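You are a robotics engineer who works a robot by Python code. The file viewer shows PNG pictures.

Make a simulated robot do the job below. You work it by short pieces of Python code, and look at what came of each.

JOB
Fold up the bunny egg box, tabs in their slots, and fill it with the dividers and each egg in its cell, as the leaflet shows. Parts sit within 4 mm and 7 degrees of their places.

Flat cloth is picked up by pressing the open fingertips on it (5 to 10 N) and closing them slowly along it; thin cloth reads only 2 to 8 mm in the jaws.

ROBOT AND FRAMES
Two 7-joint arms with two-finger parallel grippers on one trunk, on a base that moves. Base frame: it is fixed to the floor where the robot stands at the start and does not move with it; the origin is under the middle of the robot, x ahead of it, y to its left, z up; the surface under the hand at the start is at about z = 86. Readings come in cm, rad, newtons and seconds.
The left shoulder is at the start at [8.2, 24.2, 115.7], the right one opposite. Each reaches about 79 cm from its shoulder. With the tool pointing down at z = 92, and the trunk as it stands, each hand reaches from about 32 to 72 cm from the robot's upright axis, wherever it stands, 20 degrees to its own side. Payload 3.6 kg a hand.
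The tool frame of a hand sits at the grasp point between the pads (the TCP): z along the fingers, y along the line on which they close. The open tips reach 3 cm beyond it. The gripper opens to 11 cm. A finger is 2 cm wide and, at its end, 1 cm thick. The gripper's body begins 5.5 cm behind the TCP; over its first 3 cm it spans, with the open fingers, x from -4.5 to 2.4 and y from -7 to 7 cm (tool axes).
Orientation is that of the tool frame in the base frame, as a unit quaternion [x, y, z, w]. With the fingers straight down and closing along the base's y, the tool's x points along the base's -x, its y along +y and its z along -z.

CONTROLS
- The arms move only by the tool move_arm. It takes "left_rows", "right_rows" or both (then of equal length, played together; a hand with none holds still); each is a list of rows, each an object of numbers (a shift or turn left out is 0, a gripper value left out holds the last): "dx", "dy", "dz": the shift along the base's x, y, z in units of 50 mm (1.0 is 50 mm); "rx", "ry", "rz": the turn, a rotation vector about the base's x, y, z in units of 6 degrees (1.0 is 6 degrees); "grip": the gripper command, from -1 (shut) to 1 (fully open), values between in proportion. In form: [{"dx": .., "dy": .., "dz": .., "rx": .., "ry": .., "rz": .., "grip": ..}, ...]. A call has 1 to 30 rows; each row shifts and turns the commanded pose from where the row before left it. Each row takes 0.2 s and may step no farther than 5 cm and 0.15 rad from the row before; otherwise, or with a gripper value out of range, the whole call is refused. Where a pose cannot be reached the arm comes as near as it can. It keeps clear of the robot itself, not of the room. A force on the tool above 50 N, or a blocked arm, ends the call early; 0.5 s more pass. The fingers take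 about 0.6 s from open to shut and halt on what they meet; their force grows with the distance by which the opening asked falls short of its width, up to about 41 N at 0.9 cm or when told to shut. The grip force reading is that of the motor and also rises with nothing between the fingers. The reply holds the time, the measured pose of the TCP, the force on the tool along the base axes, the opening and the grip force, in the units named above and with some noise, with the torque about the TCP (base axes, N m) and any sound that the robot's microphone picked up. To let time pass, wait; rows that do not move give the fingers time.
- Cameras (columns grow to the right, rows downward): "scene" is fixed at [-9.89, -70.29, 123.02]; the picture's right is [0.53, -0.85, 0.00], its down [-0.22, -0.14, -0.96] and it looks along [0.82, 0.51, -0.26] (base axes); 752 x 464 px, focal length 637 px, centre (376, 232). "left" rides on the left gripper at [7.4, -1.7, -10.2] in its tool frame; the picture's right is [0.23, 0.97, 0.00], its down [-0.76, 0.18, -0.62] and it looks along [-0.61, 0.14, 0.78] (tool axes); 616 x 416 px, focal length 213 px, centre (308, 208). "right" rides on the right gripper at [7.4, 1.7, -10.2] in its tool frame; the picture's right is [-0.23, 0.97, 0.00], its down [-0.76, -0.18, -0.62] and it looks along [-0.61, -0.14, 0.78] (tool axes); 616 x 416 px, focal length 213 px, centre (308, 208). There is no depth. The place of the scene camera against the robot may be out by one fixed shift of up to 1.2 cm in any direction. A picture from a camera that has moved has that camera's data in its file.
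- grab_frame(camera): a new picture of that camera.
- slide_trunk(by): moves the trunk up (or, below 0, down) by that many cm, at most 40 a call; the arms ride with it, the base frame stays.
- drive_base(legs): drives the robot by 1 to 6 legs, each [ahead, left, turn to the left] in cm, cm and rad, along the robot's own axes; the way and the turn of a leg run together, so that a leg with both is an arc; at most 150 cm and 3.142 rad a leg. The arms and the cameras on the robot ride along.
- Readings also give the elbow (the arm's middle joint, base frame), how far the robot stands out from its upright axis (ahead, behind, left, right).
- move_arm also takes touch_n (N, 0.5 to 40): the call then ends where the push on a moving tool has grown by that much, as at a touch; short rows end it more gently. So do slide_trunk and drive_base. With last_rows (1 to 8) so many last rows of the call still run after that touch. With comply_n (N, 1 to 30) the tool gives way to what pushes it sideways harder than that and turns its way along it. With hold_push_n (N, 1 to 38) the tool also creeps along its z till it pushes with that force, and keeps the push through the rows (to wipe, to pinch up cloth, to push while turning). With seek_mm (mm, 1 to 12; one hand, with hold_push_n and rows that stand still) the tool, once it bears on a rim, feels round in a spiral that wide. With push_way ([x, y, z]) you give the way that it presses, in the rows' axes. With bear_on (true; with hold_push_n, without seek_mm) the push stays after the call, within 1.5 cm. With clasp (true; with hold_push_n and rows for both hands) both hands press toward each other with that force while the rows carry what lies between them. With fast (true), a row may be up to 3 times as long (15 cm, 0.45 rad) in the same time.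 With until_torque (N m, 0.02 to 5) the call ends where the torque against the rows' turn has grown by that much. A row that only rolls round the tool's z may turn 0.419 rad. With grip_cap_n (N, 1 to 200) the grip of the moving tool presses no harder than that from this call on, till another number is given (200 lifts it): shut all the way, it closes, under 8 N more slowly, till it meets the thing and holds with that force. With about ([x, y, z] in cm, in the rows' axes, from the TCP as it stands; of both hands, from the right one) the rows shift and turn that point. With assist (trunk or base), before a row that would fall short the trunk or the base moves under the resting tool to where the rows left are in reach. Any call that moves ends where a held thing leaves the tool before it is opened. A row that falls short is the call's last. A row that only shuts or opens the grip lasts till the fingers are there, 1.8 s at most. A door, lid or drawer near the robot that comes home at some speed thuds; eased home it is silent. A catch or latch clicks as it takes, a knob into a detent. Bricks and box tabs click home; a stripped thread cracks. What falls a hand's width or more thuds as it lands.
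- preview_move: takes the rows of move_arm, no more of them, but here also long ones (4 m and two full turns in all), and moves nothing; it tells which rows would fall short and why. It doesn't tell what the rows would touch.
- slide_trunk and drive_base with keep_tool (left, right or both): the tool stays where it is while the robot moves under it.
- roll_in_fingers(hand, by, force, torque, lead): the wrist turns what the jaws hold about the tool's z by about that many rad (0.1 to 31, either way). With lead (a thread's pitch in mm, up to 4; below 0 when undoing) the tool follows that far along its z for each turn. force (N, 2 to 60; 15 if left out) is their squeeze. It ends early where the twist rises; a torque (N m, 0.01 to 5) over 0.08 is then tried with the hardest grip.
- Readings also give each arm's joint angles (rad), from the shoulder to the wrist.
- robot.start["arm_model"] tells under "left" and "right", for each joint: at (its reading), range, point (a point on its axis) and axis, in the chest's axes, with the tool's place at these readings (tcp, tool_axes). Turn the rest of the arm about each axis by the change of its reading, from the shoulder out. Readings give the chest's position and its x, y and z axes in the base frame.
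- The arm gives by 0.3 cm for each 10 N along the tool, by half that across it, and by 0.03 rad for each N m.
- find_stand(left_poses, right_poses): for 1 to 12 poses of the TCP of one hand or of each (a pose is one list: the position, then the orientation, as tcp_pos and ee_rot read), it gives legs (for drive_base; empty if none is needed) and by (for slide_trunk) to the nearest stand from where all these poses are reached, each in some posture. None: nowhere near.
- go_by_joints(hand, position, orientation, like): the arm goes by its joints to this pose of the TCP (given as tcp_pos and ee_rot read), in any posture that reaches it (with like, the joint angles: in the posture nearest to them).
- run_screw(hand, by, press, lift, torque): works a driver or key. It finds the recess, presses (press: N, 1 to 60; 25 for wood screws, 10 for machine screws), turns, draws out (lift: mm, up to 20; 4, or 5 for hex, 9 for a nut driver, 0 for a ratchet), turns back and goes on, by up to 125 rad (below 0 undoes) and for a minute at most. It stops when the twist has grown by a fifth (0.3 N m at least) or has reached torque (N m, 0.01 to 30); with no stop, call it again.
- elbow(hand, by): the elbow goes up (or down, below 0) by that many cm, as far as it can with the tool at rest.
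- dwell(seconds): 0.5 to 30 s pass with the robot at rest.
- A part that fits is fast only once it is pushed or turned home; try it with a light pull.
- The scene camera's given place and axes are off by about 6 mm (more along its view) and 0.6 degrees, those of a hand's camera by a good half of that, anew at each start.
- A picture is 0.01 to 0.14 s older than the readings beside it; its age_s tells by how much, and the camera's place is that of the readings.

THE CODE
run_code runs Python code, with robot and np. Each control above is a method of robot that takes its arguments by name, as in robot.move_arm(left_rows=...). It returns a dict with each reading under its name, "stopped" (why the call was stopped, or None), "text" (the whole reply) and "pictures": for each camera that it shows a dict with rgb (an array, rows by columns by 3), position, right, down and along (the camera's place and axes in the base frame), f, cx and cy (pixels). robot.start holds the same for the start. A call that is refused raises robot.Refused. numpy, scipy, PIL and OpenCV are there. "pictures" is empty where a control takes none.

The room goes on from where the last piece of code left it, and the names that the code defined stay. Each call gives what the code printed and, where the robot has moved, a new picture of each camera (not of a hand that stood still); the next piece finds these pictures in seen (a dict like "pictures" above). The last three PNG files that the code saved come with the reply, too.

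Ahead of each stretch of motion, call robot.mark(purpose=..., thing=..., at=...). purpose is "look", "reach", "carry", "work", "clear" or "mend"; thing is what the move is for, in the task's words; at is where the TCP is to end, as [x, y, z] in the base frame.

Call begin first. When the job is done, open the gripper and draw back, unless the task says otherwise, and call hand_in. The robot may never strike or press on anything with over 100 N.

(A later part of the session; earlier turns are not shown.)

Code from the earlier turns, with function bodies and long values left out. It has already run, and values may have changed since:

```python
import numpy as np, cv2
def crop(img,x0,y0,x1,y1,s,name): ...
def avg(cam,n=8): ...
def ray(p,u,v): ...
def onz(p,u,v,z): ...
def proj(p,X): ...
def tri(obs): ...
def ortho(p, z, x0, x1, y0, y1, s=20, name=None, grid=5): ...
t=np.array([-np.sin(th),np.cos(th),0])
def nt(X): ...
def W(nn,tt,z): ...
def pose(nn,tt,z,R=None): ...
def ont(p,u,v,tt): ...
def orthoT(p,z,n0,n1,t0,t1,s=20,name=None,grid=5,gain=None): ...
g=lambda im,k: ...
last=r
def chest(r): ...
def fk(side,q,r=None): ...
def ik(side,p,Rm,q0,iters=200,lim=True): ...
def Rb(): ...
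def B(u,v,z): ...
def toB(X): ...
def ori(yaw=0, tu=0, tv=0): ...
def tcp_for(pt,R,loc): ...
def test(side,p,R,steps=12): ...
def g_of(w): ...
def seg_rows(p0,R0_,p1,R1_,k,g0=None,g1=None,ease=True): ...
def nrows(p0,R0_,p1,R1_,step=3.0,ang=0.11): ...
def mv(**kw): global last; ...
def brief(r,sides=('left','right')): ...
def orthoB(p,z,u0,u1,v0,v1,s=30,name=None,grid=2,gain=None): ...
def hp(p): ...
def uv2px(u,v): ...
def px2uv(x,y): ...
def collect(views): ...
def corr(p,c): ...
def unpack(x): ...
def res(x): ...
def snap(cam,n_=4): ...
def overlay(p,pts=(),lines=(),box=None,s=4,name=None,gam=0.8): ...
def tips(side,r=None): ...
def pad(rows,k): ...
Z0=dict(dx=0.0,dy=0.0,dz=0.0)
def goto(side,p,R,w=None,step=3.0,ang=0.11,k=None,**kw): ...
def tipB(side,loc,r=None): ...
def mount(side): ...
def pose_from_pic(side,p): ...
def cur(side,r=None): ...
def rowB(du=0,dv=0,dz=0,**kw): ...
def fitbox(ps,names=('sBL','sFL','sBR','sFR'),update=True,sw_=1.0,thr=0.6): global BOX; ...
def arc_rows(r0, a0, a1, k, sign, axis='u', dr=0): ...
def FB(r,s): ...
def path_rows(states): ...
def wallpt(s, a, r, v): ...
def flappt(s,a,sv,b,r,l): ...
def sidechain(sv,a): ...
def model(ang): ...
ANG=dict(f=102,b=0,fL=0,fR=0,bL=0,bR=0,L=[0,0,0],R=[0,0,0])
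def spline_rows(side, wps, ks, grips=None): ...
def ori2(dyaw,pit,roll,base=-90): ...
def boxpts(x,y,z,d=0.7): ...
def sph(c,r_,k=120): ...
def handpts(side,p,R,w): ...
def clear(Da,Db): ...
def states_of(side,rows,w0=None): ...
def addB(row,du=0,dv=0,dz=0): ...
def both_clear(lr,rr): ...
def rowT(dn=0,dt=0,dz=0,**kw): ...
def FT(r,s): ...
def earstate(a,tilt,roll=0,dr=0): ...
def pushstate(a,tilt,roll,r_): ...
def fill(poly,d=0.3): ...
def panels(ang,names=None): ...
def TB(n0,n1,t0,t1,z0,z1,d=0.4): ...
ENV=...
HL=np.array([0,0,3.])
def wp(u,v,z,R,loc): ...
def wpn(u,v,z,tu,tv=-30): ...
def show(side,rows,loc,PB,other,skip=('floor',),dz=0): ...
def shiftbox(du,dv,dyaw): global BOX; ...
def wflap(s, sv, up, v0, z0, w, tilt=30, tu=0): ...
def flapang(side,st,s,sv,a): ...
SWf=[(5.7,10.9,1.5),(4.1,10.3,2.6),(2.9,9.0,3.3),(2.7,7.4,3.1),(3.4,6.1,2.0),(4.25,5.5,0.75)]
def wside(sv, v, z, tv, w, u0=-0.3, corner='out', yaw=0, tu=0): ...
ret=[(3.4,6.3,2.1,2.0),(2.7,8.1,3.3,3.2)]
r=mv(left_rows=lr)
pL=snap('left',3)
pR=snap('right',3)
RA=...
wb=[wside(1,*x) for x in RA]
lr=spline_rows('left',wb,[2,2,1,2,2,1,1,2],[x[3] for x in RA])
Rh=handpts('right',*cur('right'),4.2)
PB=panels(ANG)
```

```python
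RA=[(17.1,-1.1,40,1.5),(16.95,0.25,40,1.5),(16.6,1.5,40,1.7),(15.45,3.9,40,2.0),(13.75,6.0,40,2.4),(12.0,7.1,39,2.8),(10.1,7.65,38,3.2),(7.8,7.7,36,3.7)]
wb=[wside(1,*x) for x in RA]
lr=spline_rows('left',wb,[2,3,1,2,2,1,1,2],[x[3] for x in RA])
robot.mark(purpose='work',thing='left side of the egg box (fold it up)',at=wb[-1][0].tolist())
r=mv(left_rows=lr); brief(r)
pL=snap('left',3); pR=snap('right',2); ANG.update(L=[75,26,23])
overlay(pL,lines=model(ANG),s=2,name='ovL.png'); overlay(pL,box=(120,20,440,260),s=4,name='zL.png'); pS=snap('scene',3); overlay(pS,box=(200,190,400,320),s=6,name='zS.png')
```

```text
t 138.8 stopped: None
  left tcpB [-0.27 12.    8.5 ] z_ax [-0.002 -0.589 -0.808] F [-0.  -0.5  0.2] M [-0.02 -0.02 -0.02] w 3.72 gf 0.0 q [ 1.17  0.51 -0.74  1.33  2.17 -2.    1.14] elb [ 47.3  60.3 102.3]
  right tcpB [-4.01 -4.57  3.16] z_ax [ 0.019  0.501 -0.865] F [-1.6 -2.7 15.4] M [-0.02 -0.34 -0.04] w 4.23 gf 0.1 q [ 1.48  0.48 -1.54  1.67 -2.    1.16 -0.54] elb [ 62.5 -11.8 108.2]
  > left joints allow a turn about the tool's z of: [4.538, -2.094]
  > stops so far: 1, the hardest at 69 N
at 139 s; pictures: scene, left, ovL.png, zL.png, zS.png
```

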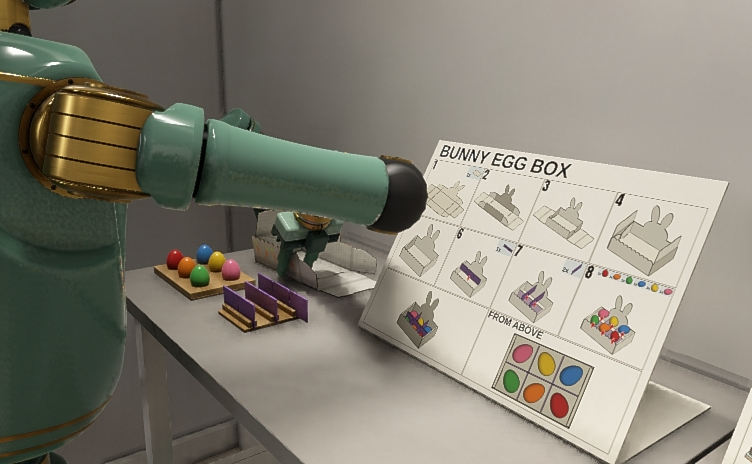

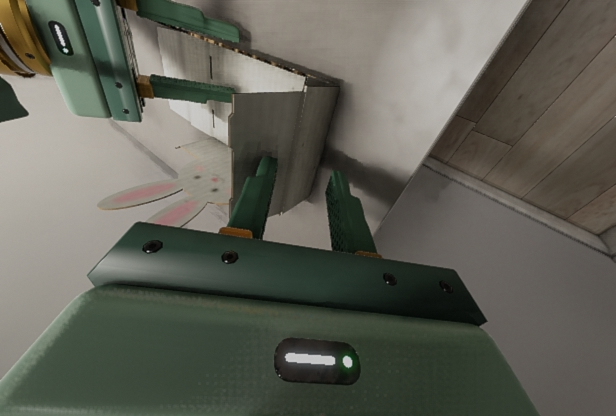

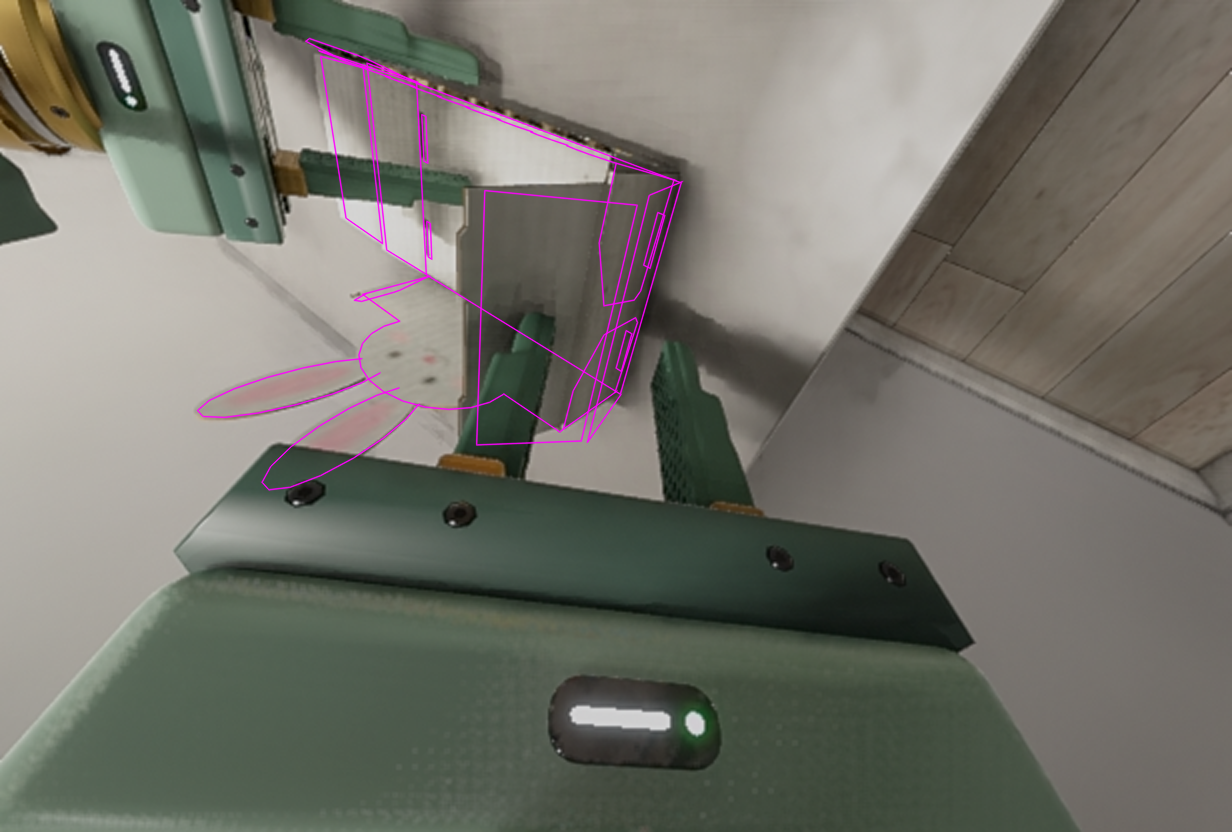

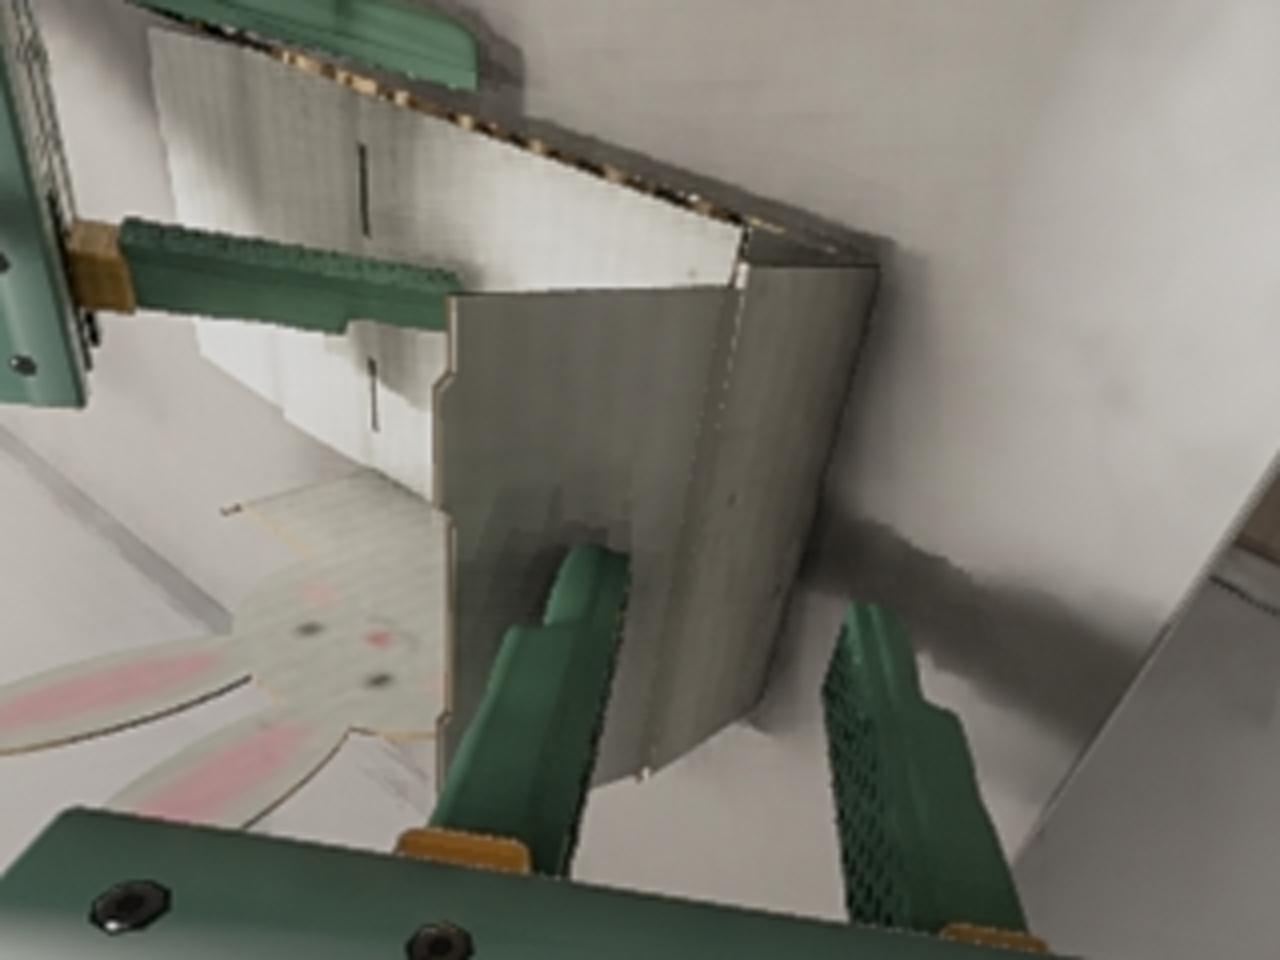

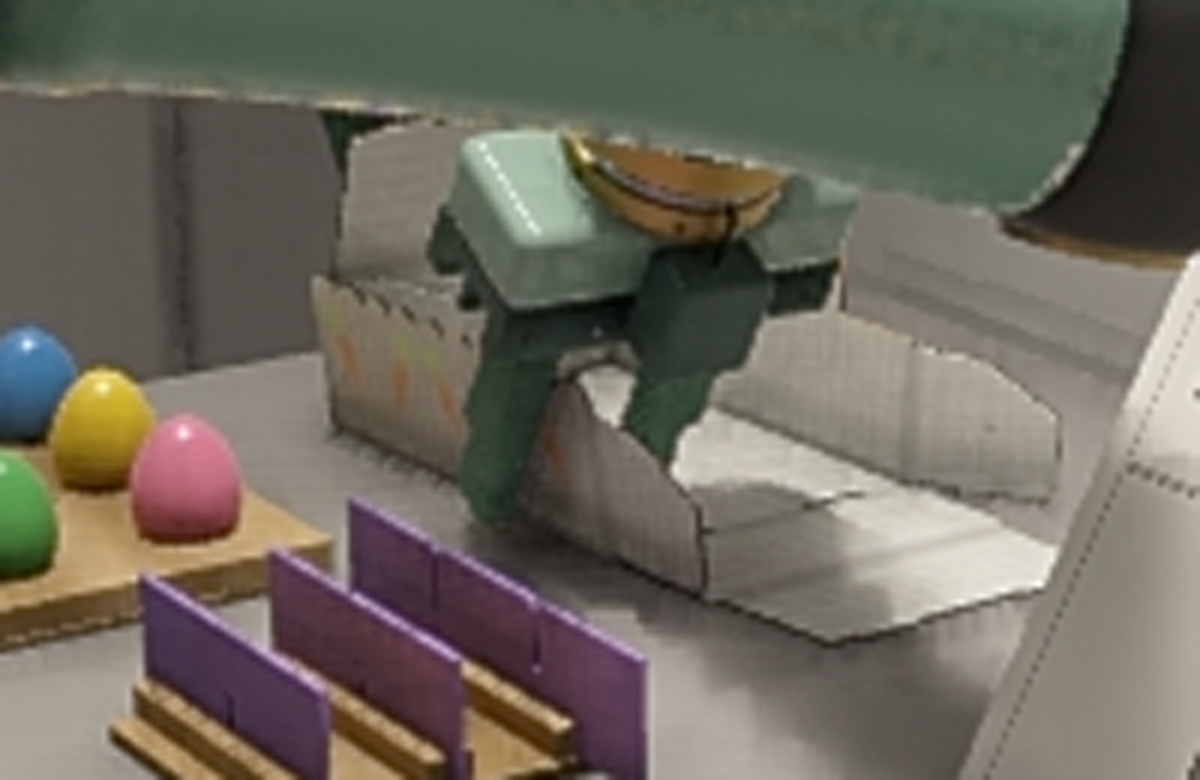

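```python
def onu(p,x,y,u):
    d=Rb().inv().apply(ray(p,x,y)); o=toB(np.array(p['position'])); return np.round(o+d*(u-o[0])/d[0],2)
print('outer top',onu(pL,120+748/4,20+267/4,-5.73),'outer bottom',onu(pL,120+878/4,20+265/4,-5.73),'inner hinge',onu(pL,120+718/4,20+287/4,-5.43),'edge',onu(pL,120+452/4,20+297/4,-5.18))
RB=[(7.1,7.2,35,3.9),(5.9,6.6,32,4.0),(5.3,5.4,26,3.6),(5.3,4.4,20,3.35),(5.55,3.4,14,2.95),(6.5,2.2,6,1.9),(7.2,1.7,0,1.15)]
wb=[wside(1,*x,corner='pad') for x in RB]
lr=spline_rows('left',wb,[1,2,2,2,2,2,2],[x[3] for x in RB])
for st in states_of('left',lr)[1::2]:
    H=handpts('left',*st); print(np.round(toB(st[0]),1),round(st[2],1),clear(H,{k:PB[k] for k in('back','earL')}),clear(H,Rh))
pv=robot.preview_move(left_rows=lr)['text']; print(pv)
if pv.startswith('every'):
    robot.mark(purpose='work',thing='left inner panel (roll it over)',at=wb[-1][0].tolist())
    r=mv(left_rows=lr); brief(r)
    pL=snap('left',3); pR=snap('right',2); ANG.update(L=[90,83,83],f=86,b=88,fL=90,bL=90)
    overlay(pL,lines=model(ANG),s=2,name='ovL.png'); overlay(pL,box=(160,0,440,260),s=4,name='zL.png'); overlay(pR,box=(150,0,550,200),s=3,name='zR.png')
```

```text
outer top [-5.73  8.62  5.27] outer bottom [-5.73  8.47  0.68] inner hinge [-5.43  8.54  5.84] edge [-5.18  7.85 10.21]
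[-0.3  9.9  8.2] 4.0 (5.0, 'body', 'earL') (8.4, 'body', 'cam')
[-0.3  8.8  7.6] 3.8 (3.3, 'body', 'earL') (6.7, 'body', 'cam')
[-0.3  8.2  6.9] 3.5 (2.3, 'body', 'earL') (5.5, 'body', 'cam')
[-0.3  8.   6.3] 3.2 (2.1, 'body', 'earL') (4.8, 'body', 'cam')
[-0.3  7.9  5.5] 2.4 (2.0, 'body', 'earL') (4.0, 'body', 'cam')
[-0.3  7.9  4.9] 1.5 (1.9, 'body', 'earL') (2.8, 'body', 'cam')
every row is in reach
t 141.8 stopped: None
  left tcpB [-0.37  7.68  4.95] z_ax [ 0.005 -0.006 -1.   ] F [-2.  -2.9  8.2] M [-0.38  0.12 -0.01] w 1.36 gf 10.9 q [ 1.35  0.33 -1.12  1.36  1.92 -2.21  1.55] elb [ 52.   54.7 105.1]
  right tcpB [-4.21 -4.61  3.24] z_ax [ 0.02   0.503 -0.864] F [-0.5 -0.9 15. ] M [ 0.04 -0.37 -0.05] w 4.23 gf 0.1 q [ 1.48  0.47 -1.54  1.66 -2.    1.16 -0.54] elb [ 62.3 -11.8 108.3]
  > left joints allow a turn about the tool's z of: [4.712, -1.571]
  > stops so far: 1, the hardest at 69 N
at 142 s; pictures: scene, left, ovL.png, zL.png, zR.png
```

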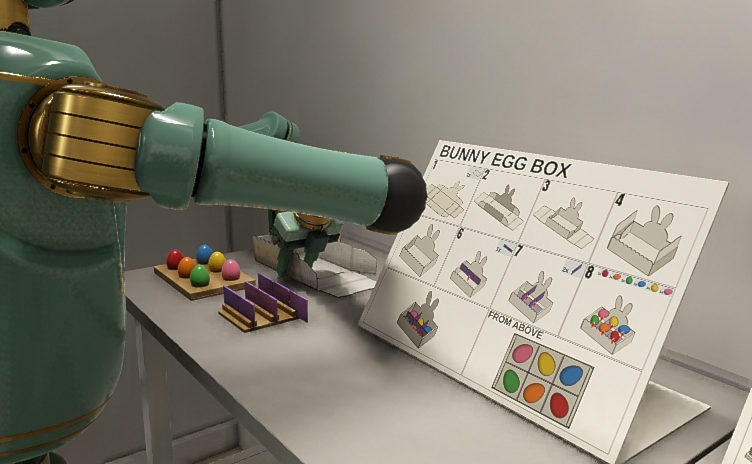

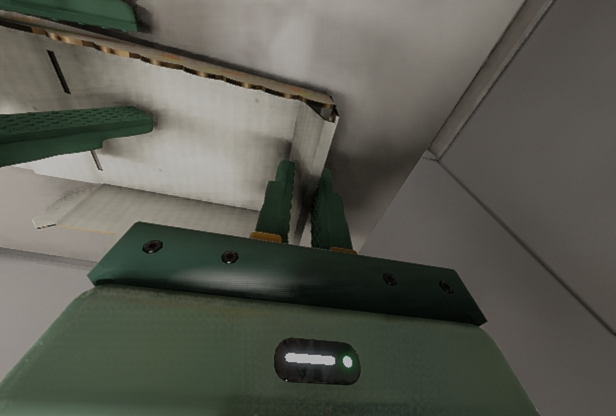

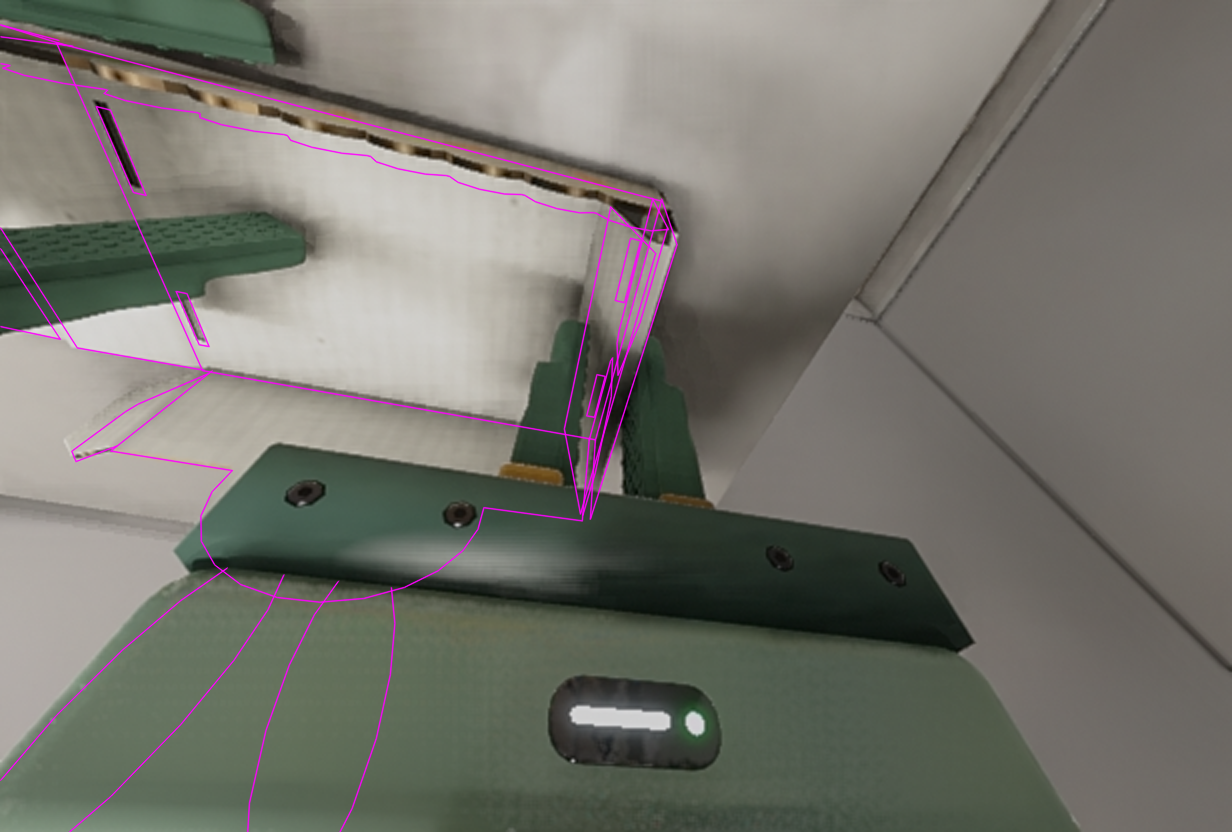

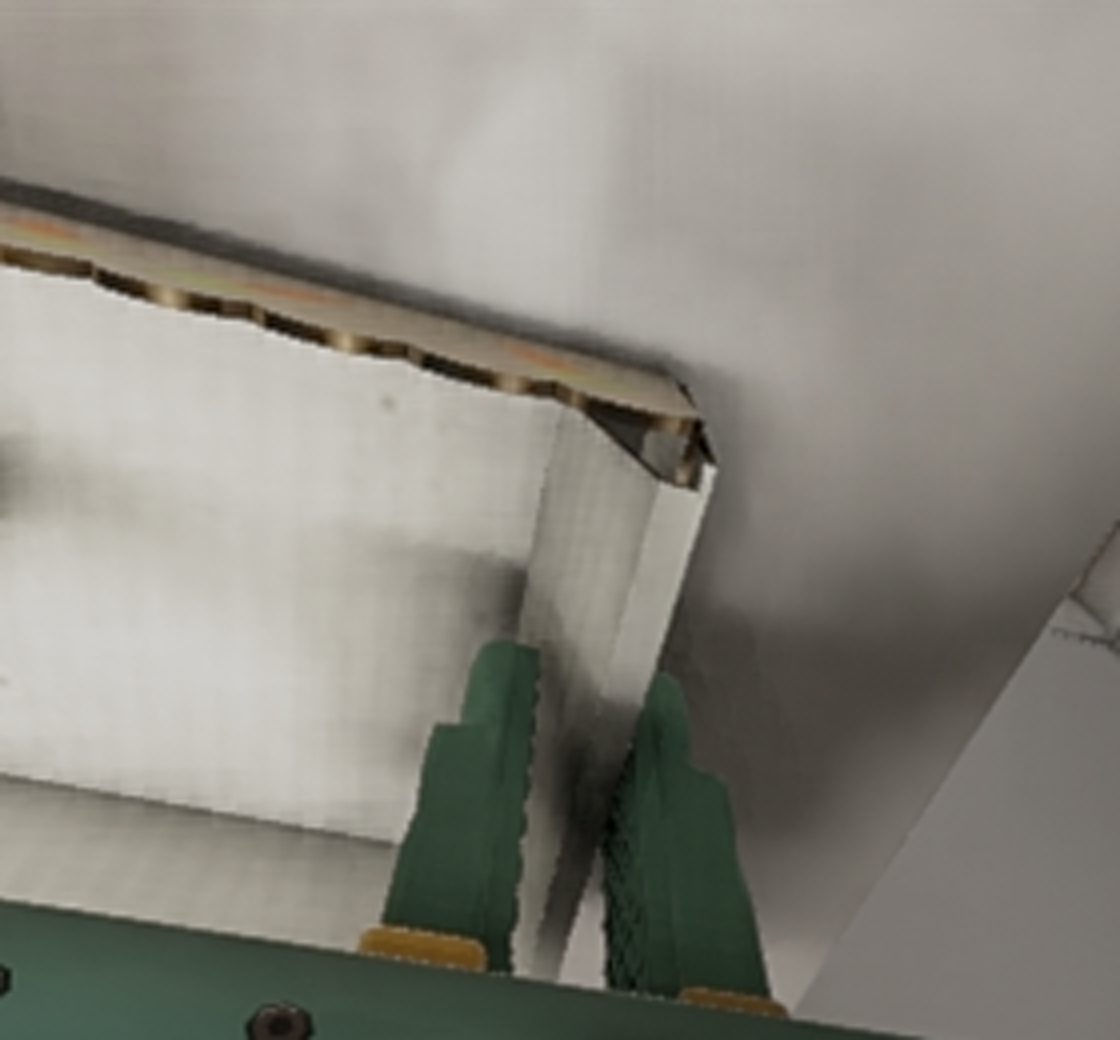

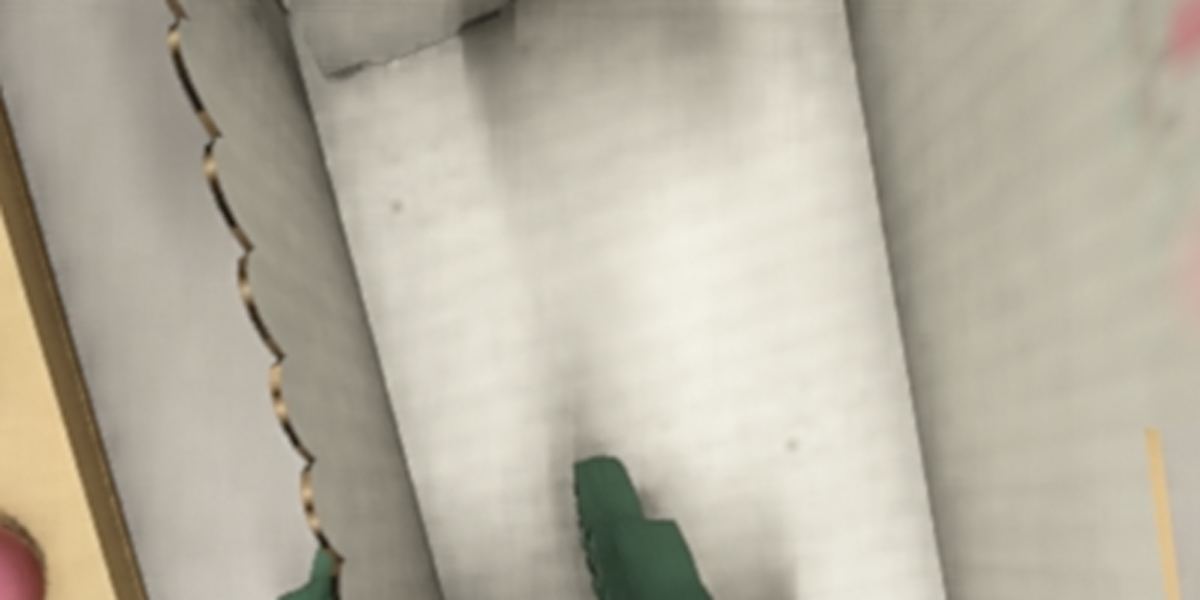

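```python
for nm,(x,y) in {'corner':(150+328/3,77/3),'tab0':(150+360/3,68/3),'tab1':(150+460/3,33/3)}.items(): print(nm,np.round(toB(onz(pR,x,y,86.2)),2))
rows=[rowB(0,0.0,0.25),rowB(0,0.12,0.08,grip=g_of(0.95)),rowB(0,0.12,0,grip=g_of(0.7)),rowB(0,0.1,0,grip=g_of(0.45)),rowB(0,0.06,0,grip=g_of(0.2)),dict(Z0,grip=g_of(0.05)),Z0]
robot.mark(purpose='work',thing='left inner panel (press its tabs into the slots)',at=B(-0.3,8.17,5.0).tolist())
r=mv(left_rows=rows,grip_cap_n=22); brief(r); print([k for k in r if 'sound' in k],r['text'][-300:])
pL=snap('left',3); pR=snap('right',2)
overlay(pL,box=(160,0,440,260),s=4,name='zL.png'); overlay(pR,box=(150,0,550,200),s=3,name='zR.png')
```

```text
corner [-4.93  6.89  0.2 ]
tab0 [-4.22  6.82  0.2 ]
tab1 [-2.05  6.74  0.2 ]
t 143.7 stopped: None
  left tcpB [-0.34  8.22  5.12] z_ax [ 0.004  0.001 -1.   ] F [-0.2 -3.7  3. ] M [-0.12 -0.29 -0.01] w 0.59 gf 19.7 q [ 1.35  0.34 -1.13  1.36  1.92 -2.22  1.56] elb [ 51.8  55.7 105.7]
  right tcpB [-4.2  -4.58  3.25] z_ax [ 0.019  0.503 -0.864] F [-0.6 -1.4 15.1] M [ 0.05 -0.29 -0.03] w 4.22 gf 0.1 q [ 1.48  0.48 -1.54  1.66 -2.    1.16 -0.54] elb [ 62.3 -11.8 108.3]
  > left joints allow a turn about the tool's z of: [4.712, -1.571]
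  > stops so far: 1, the hardest at 69 N
[] , -1.571]
trunk travel left (down, up): [-27.3, 49.0]
robot x, y, heading: [25.57, 9.15, -0.192]
stands out: [61.8, 31.9, 39.7, 42.1]
chest position: [31.6, 8.02, 115.99]
chest axes: [[0.9671, -0.1881, -0.1711], [0.191, 0.9816, 0.0005], [0.1679, -0.0332, 0.9853]]
stops so far: 1, the hardest at 69 N
at 144 s; pictures: scene, left, zL.png, zR.png
```

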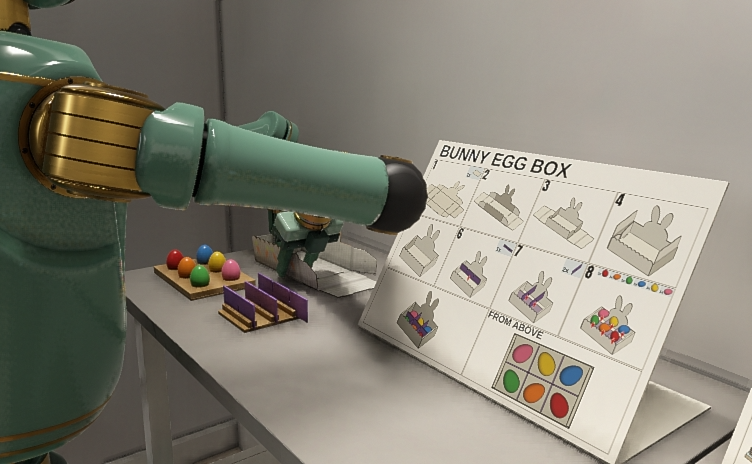

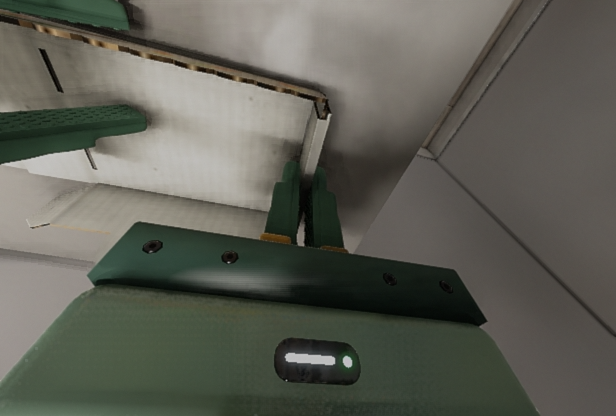

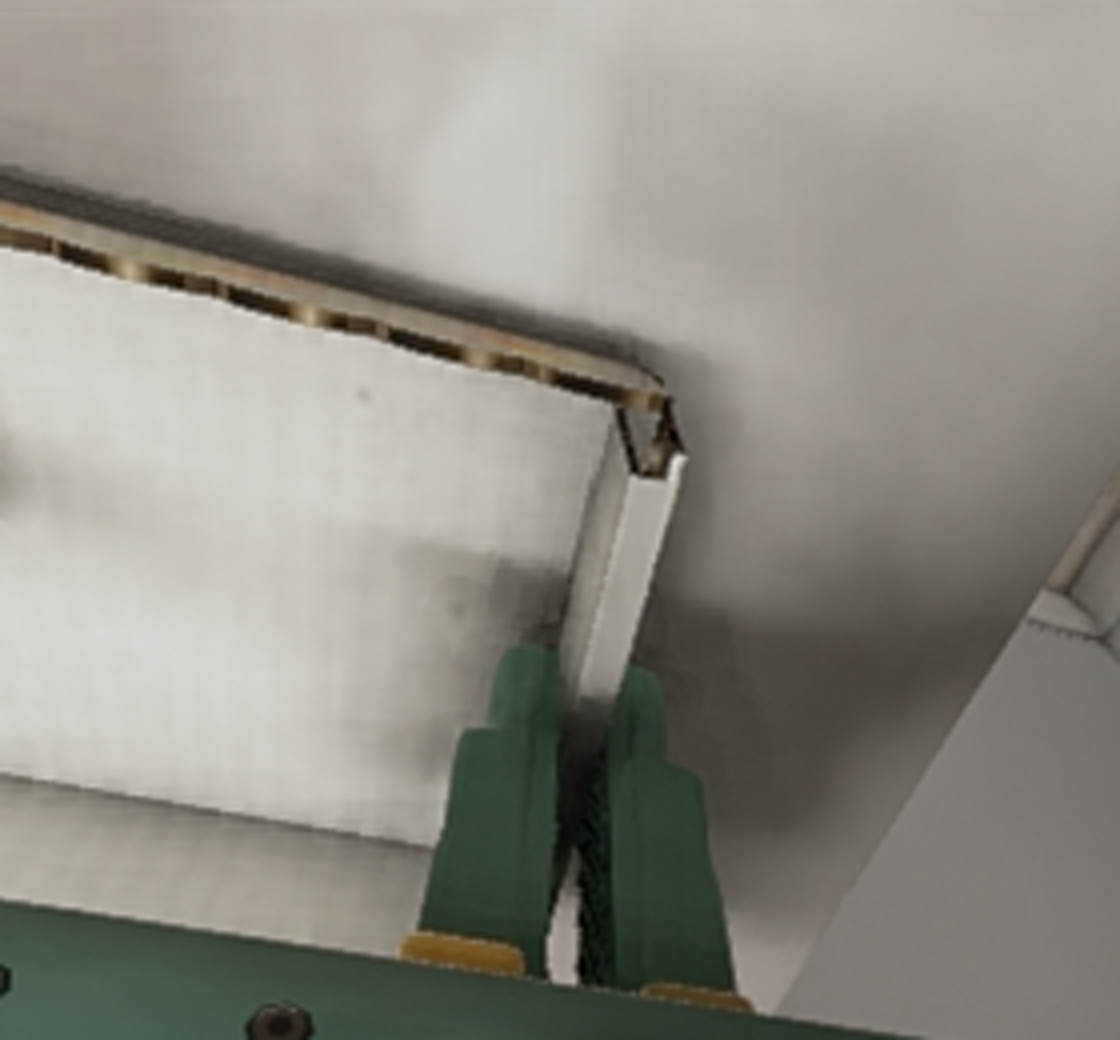

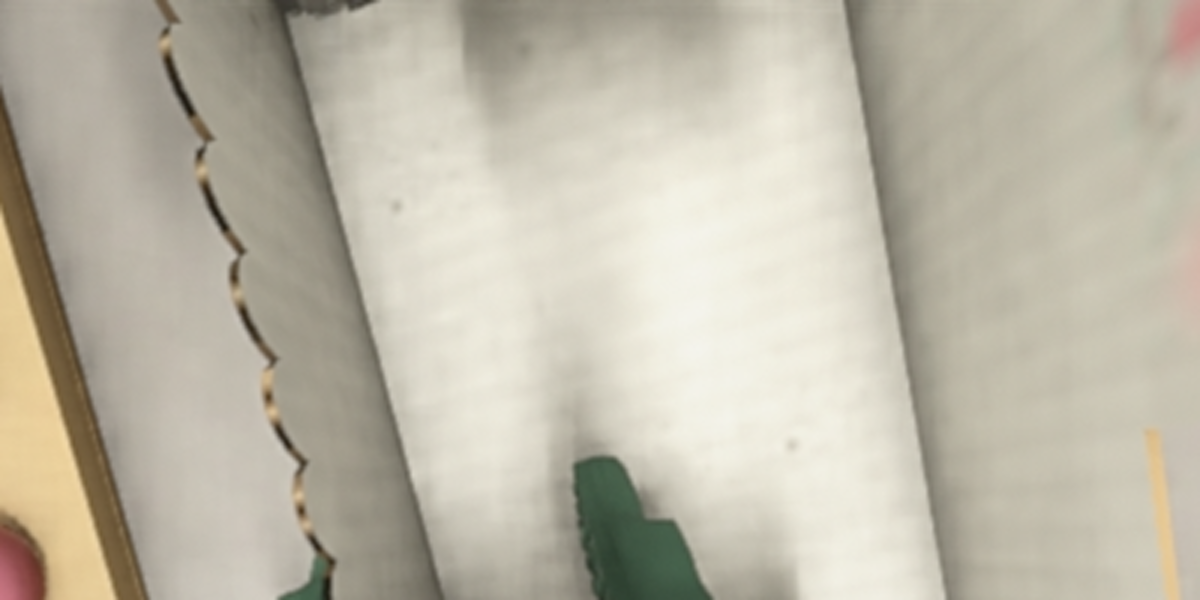

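```python
print(last['text'])
pL=snap('left',6); pR=snap('right',6)
overlay(pL,box=(270,70,370,200),s=9,name='zL.png',gam=0.7); overlay(pR,box=(220,0,320,40),s=12,name='zR.png',gam=0.7)
pS=snap('scene',6); overlay(pS,box=(235,215,335,285),s=12,name='zS.png')
```

```text
clock: 143.7
left_tcp_pos: [83.3, 9.58, 91.03]
left_ee_rot: [0.161, 0.987, 0.0, 0.002]
left_contact_force: [-1.4, -3.4, 3.0]
left_mean force: [-0.93, -2.91, 4.35]
left_moment: [-0.21, -0.24, -0.01]
left_width: 0.59
left_finger_force: 19.7
left_joint angles: [1.353, 0.339, -1.126, 1.365, 1.925, -2.217, 1.555]
left_elbow: [67.99, 34.07, 105.67]
right_tcp_pos: [75.67, -1.4, 89.17]
right_ee_rot: [0.801, 0.538, 0.213, -0.151]
right_contact_force: [-1.0, -1.1, 15.1]
right_mean force: [-1.54, -0.99, 15.31]
right_still pressing with: 16
right_moment: [-0.04, -0.29, -0.03]
right_width: 4.22
right_finger_force: 0.1
right_joint angles: [1.484, 0.475, -1.543, 1.663, -2.002, 1.159, -0.538]
right_elbow: [54.17, -32.88, 108.3]
left joints allow a turn about the tool's z of: [4.712, -1.571]
trunk travel left (down, up): [-27.3, 49.0]
robot x, y, heading: [25.57, 9.15, -0.192]
stands out: [61.8, 31.9, 39.7, 42.1]
chest position: [31.6, 8.02, 115.99]
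chest axes: [[0.9671, -0.1881, -0.1711], [0.191, 0.9816, 0.0005], [0.1679, -0.0332, 0.9853]]
stops so far: 1, the hardest at 69 N
at 144 s; pictures: zL.png, zR.png, zS.png
```

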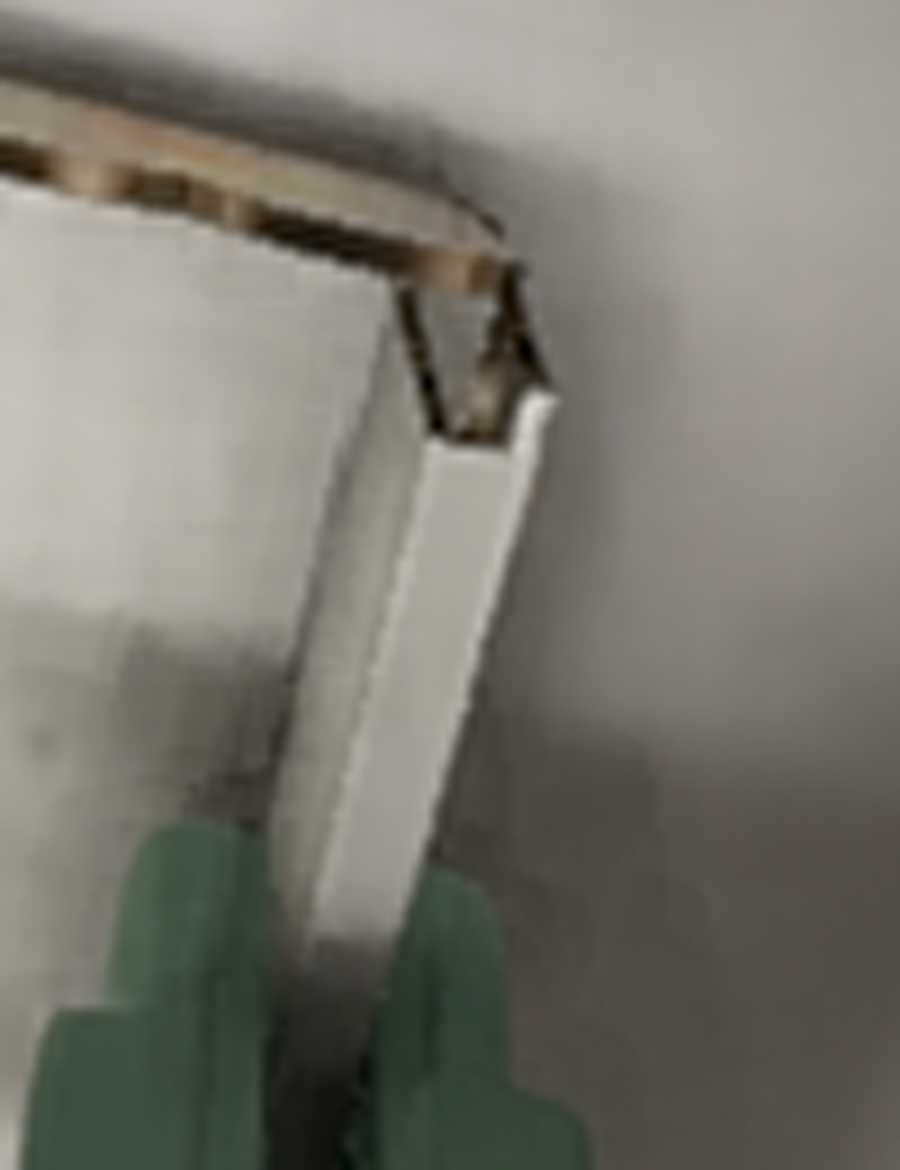

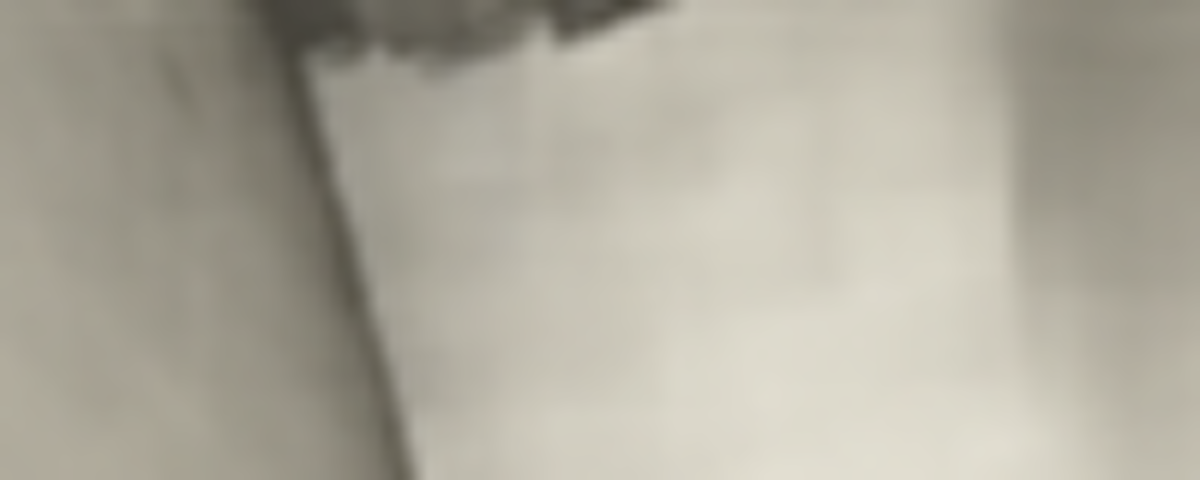

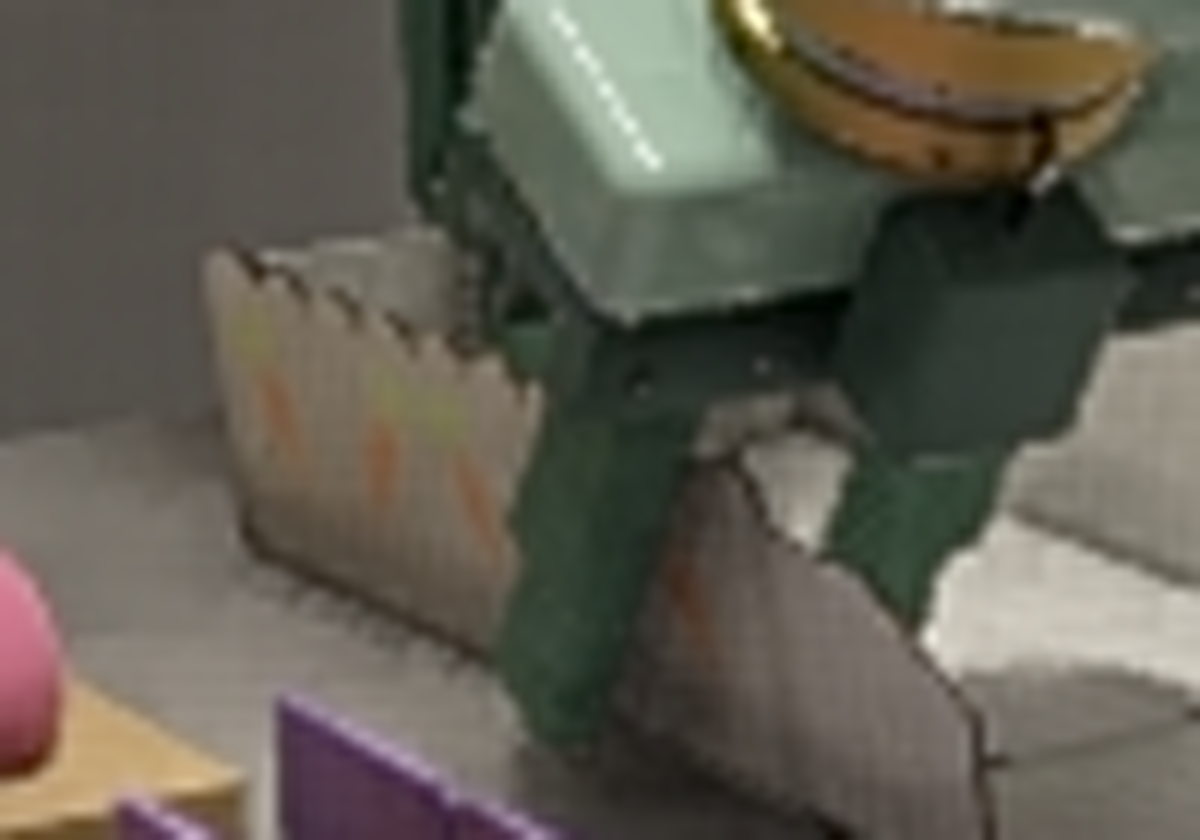

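```python
for nm,(x,y) in {'corner':(220+435/12,68/12),'edge':(220+530/12,35/12),'slot_in0':(220+560/12,45/12),'slot_in1':(220+670/12,5/12)}.items(): print(nm,np.round(toB(onz(pR,x,y,86.2)),2))
r=mv(left_rows=[rowB(0,0.04,0,grip=-1),Z0,Z0],grip_cap_n=200); brief(r)
pL=snap('left',4); pR=snap('right',4)
overlay(pL,box=(270,70,370,200),s=9,name='zL.png',gam=0.7); overlay(pR,box=(220,0,320,40),s=12,name='zR.png',gam=0.7)
```

```text
corner [-4.79  8.03  0.2 ]
edge [-4.26  8.    0.2 ]
slot_in0 [-4.13  7.9   0.2 ]
slot_in1 [-3.52  7.88  0.2 ]
t 144.4 stopped: None
  left tcpB [-0.36  8.07  4.92] z_ax [ 0.006 -0.003 -1.   ] F [-0.8 -4.1  4.5] M [-0.03  0.68  0.02] w 0.57 gf 41.5 q [ 1.35  0.34 -1.12  1.36  1.92 -2.22  1.55] elb [ 51.8  55.7 105.7]
  right tcpB [-4.2  -4.58  3.24] z_ax [ 0.019  0.503 -0.864] F [-0.6 -1.8 15.6] M [ 0.05 -0.32 -0.02] w 4.23 gf 0.1 q [ 1.48  0.47 -1.54  1.66 -2.    1.16 -0.54] elb [ 62.3 -11.8 108.3]
  > left joints allow a turn about the tool's z of: [4.712, -1.571]
  > stops so far: 1, the hardest at 69 N
at 144 s; pictures: scene, zL.png, zR.png
```

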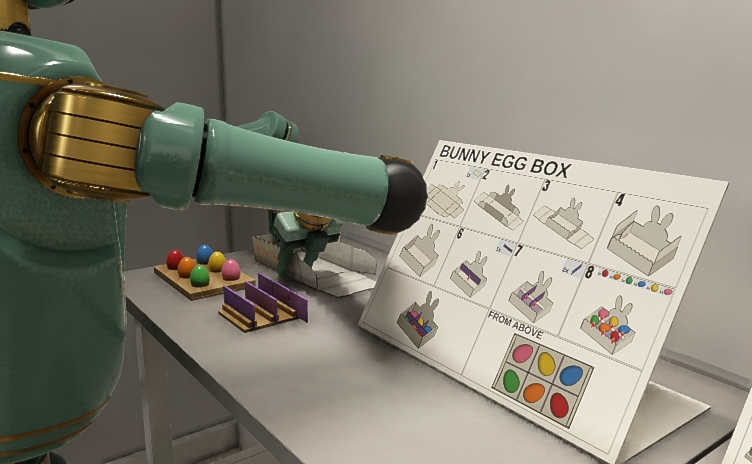

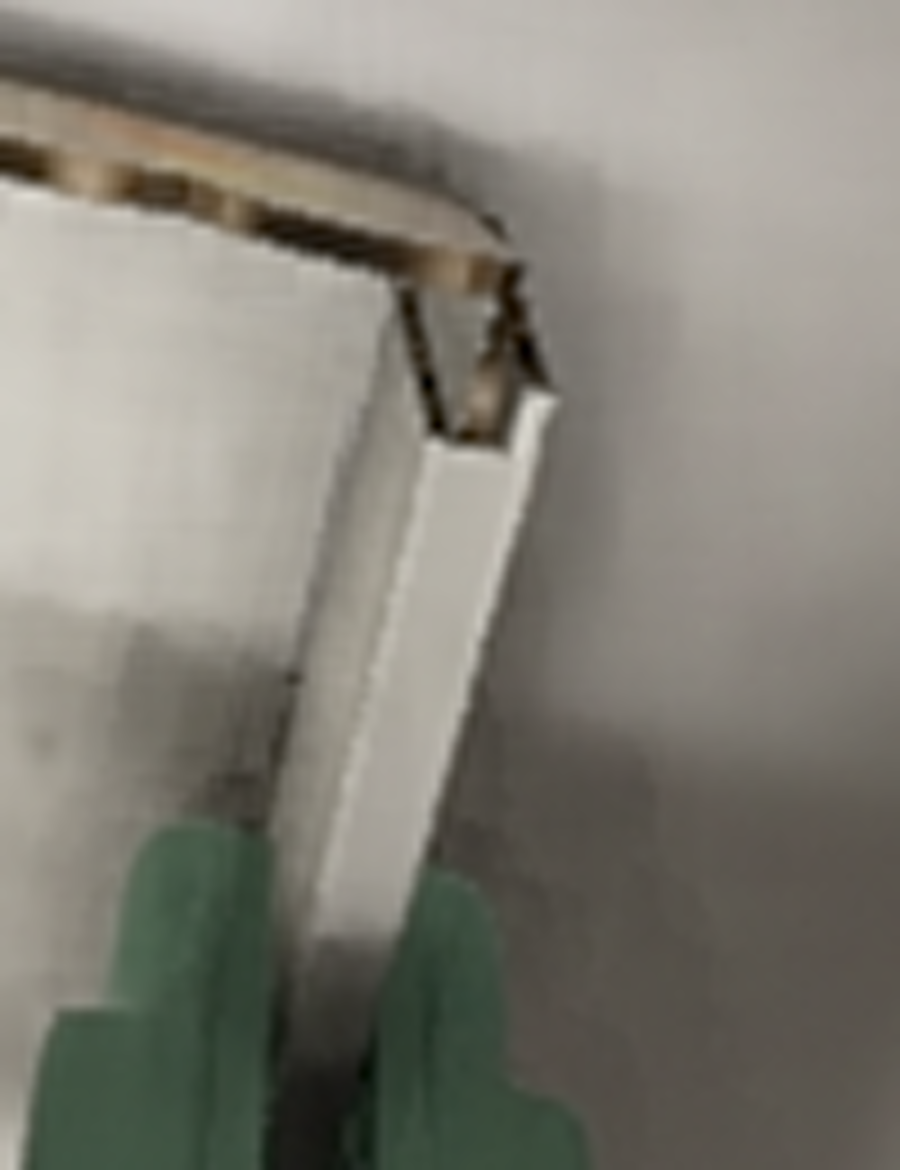

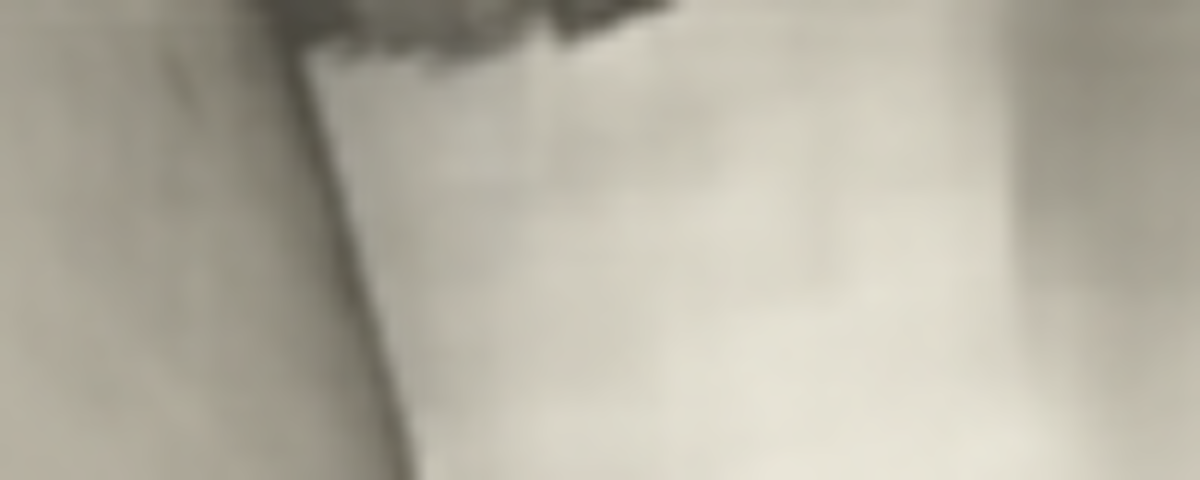

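```python
r=mv(left_rows=[dict(Z0,grip=-1),rowB(0,-0.08,-0.15),rowB(0,0,-0.2),rowB(0,0,-0.2),rowB(0,0,-0.2),Z0],grip_cap_n=7); brief(r)
pL=snap('left',4); pR=snap('right',4)
overlay(pL,box=(270,70,370,200),s=9,name='zL.png',gam=0.7); overlay(pR,box=(220,0,320,40),s=12,name='zR.png',gam=0.7)
```

```text
t 145.9 stopped: None
  left tcpB [-0.32  8.16  4.53] z_ax [ 0.004 -0.001 -1.   ] F [-1.3 -1.6 10. ] M [-0.09 -0.03  0.02] w 0.71 gf 8.2 q [ 1.34  0.34 -1.12  1.36  1.91 -2.21  1.54] elb [ 51.6  55.2 105.6]
  right tcpB [-4.21 -4.6   3.21] z_ax [ 0.022  0.503 -0.864] F [ 1.3  0.1 15.2] M [ 0.08 -0.39 -0.02] w 4.25 gf 0.4 q [ 1.48  0.47 -1.54  1.66 -2.    1.16 -0.54] elb [ 62.3 -11.8 108.3]
  > left joints allow a turn about the tool's z of: [4.712, -1.571]
  > stops so far: 1, the hardest at 69 N
at 146 s; pictures: scene, left, zL.png, zR.png
```

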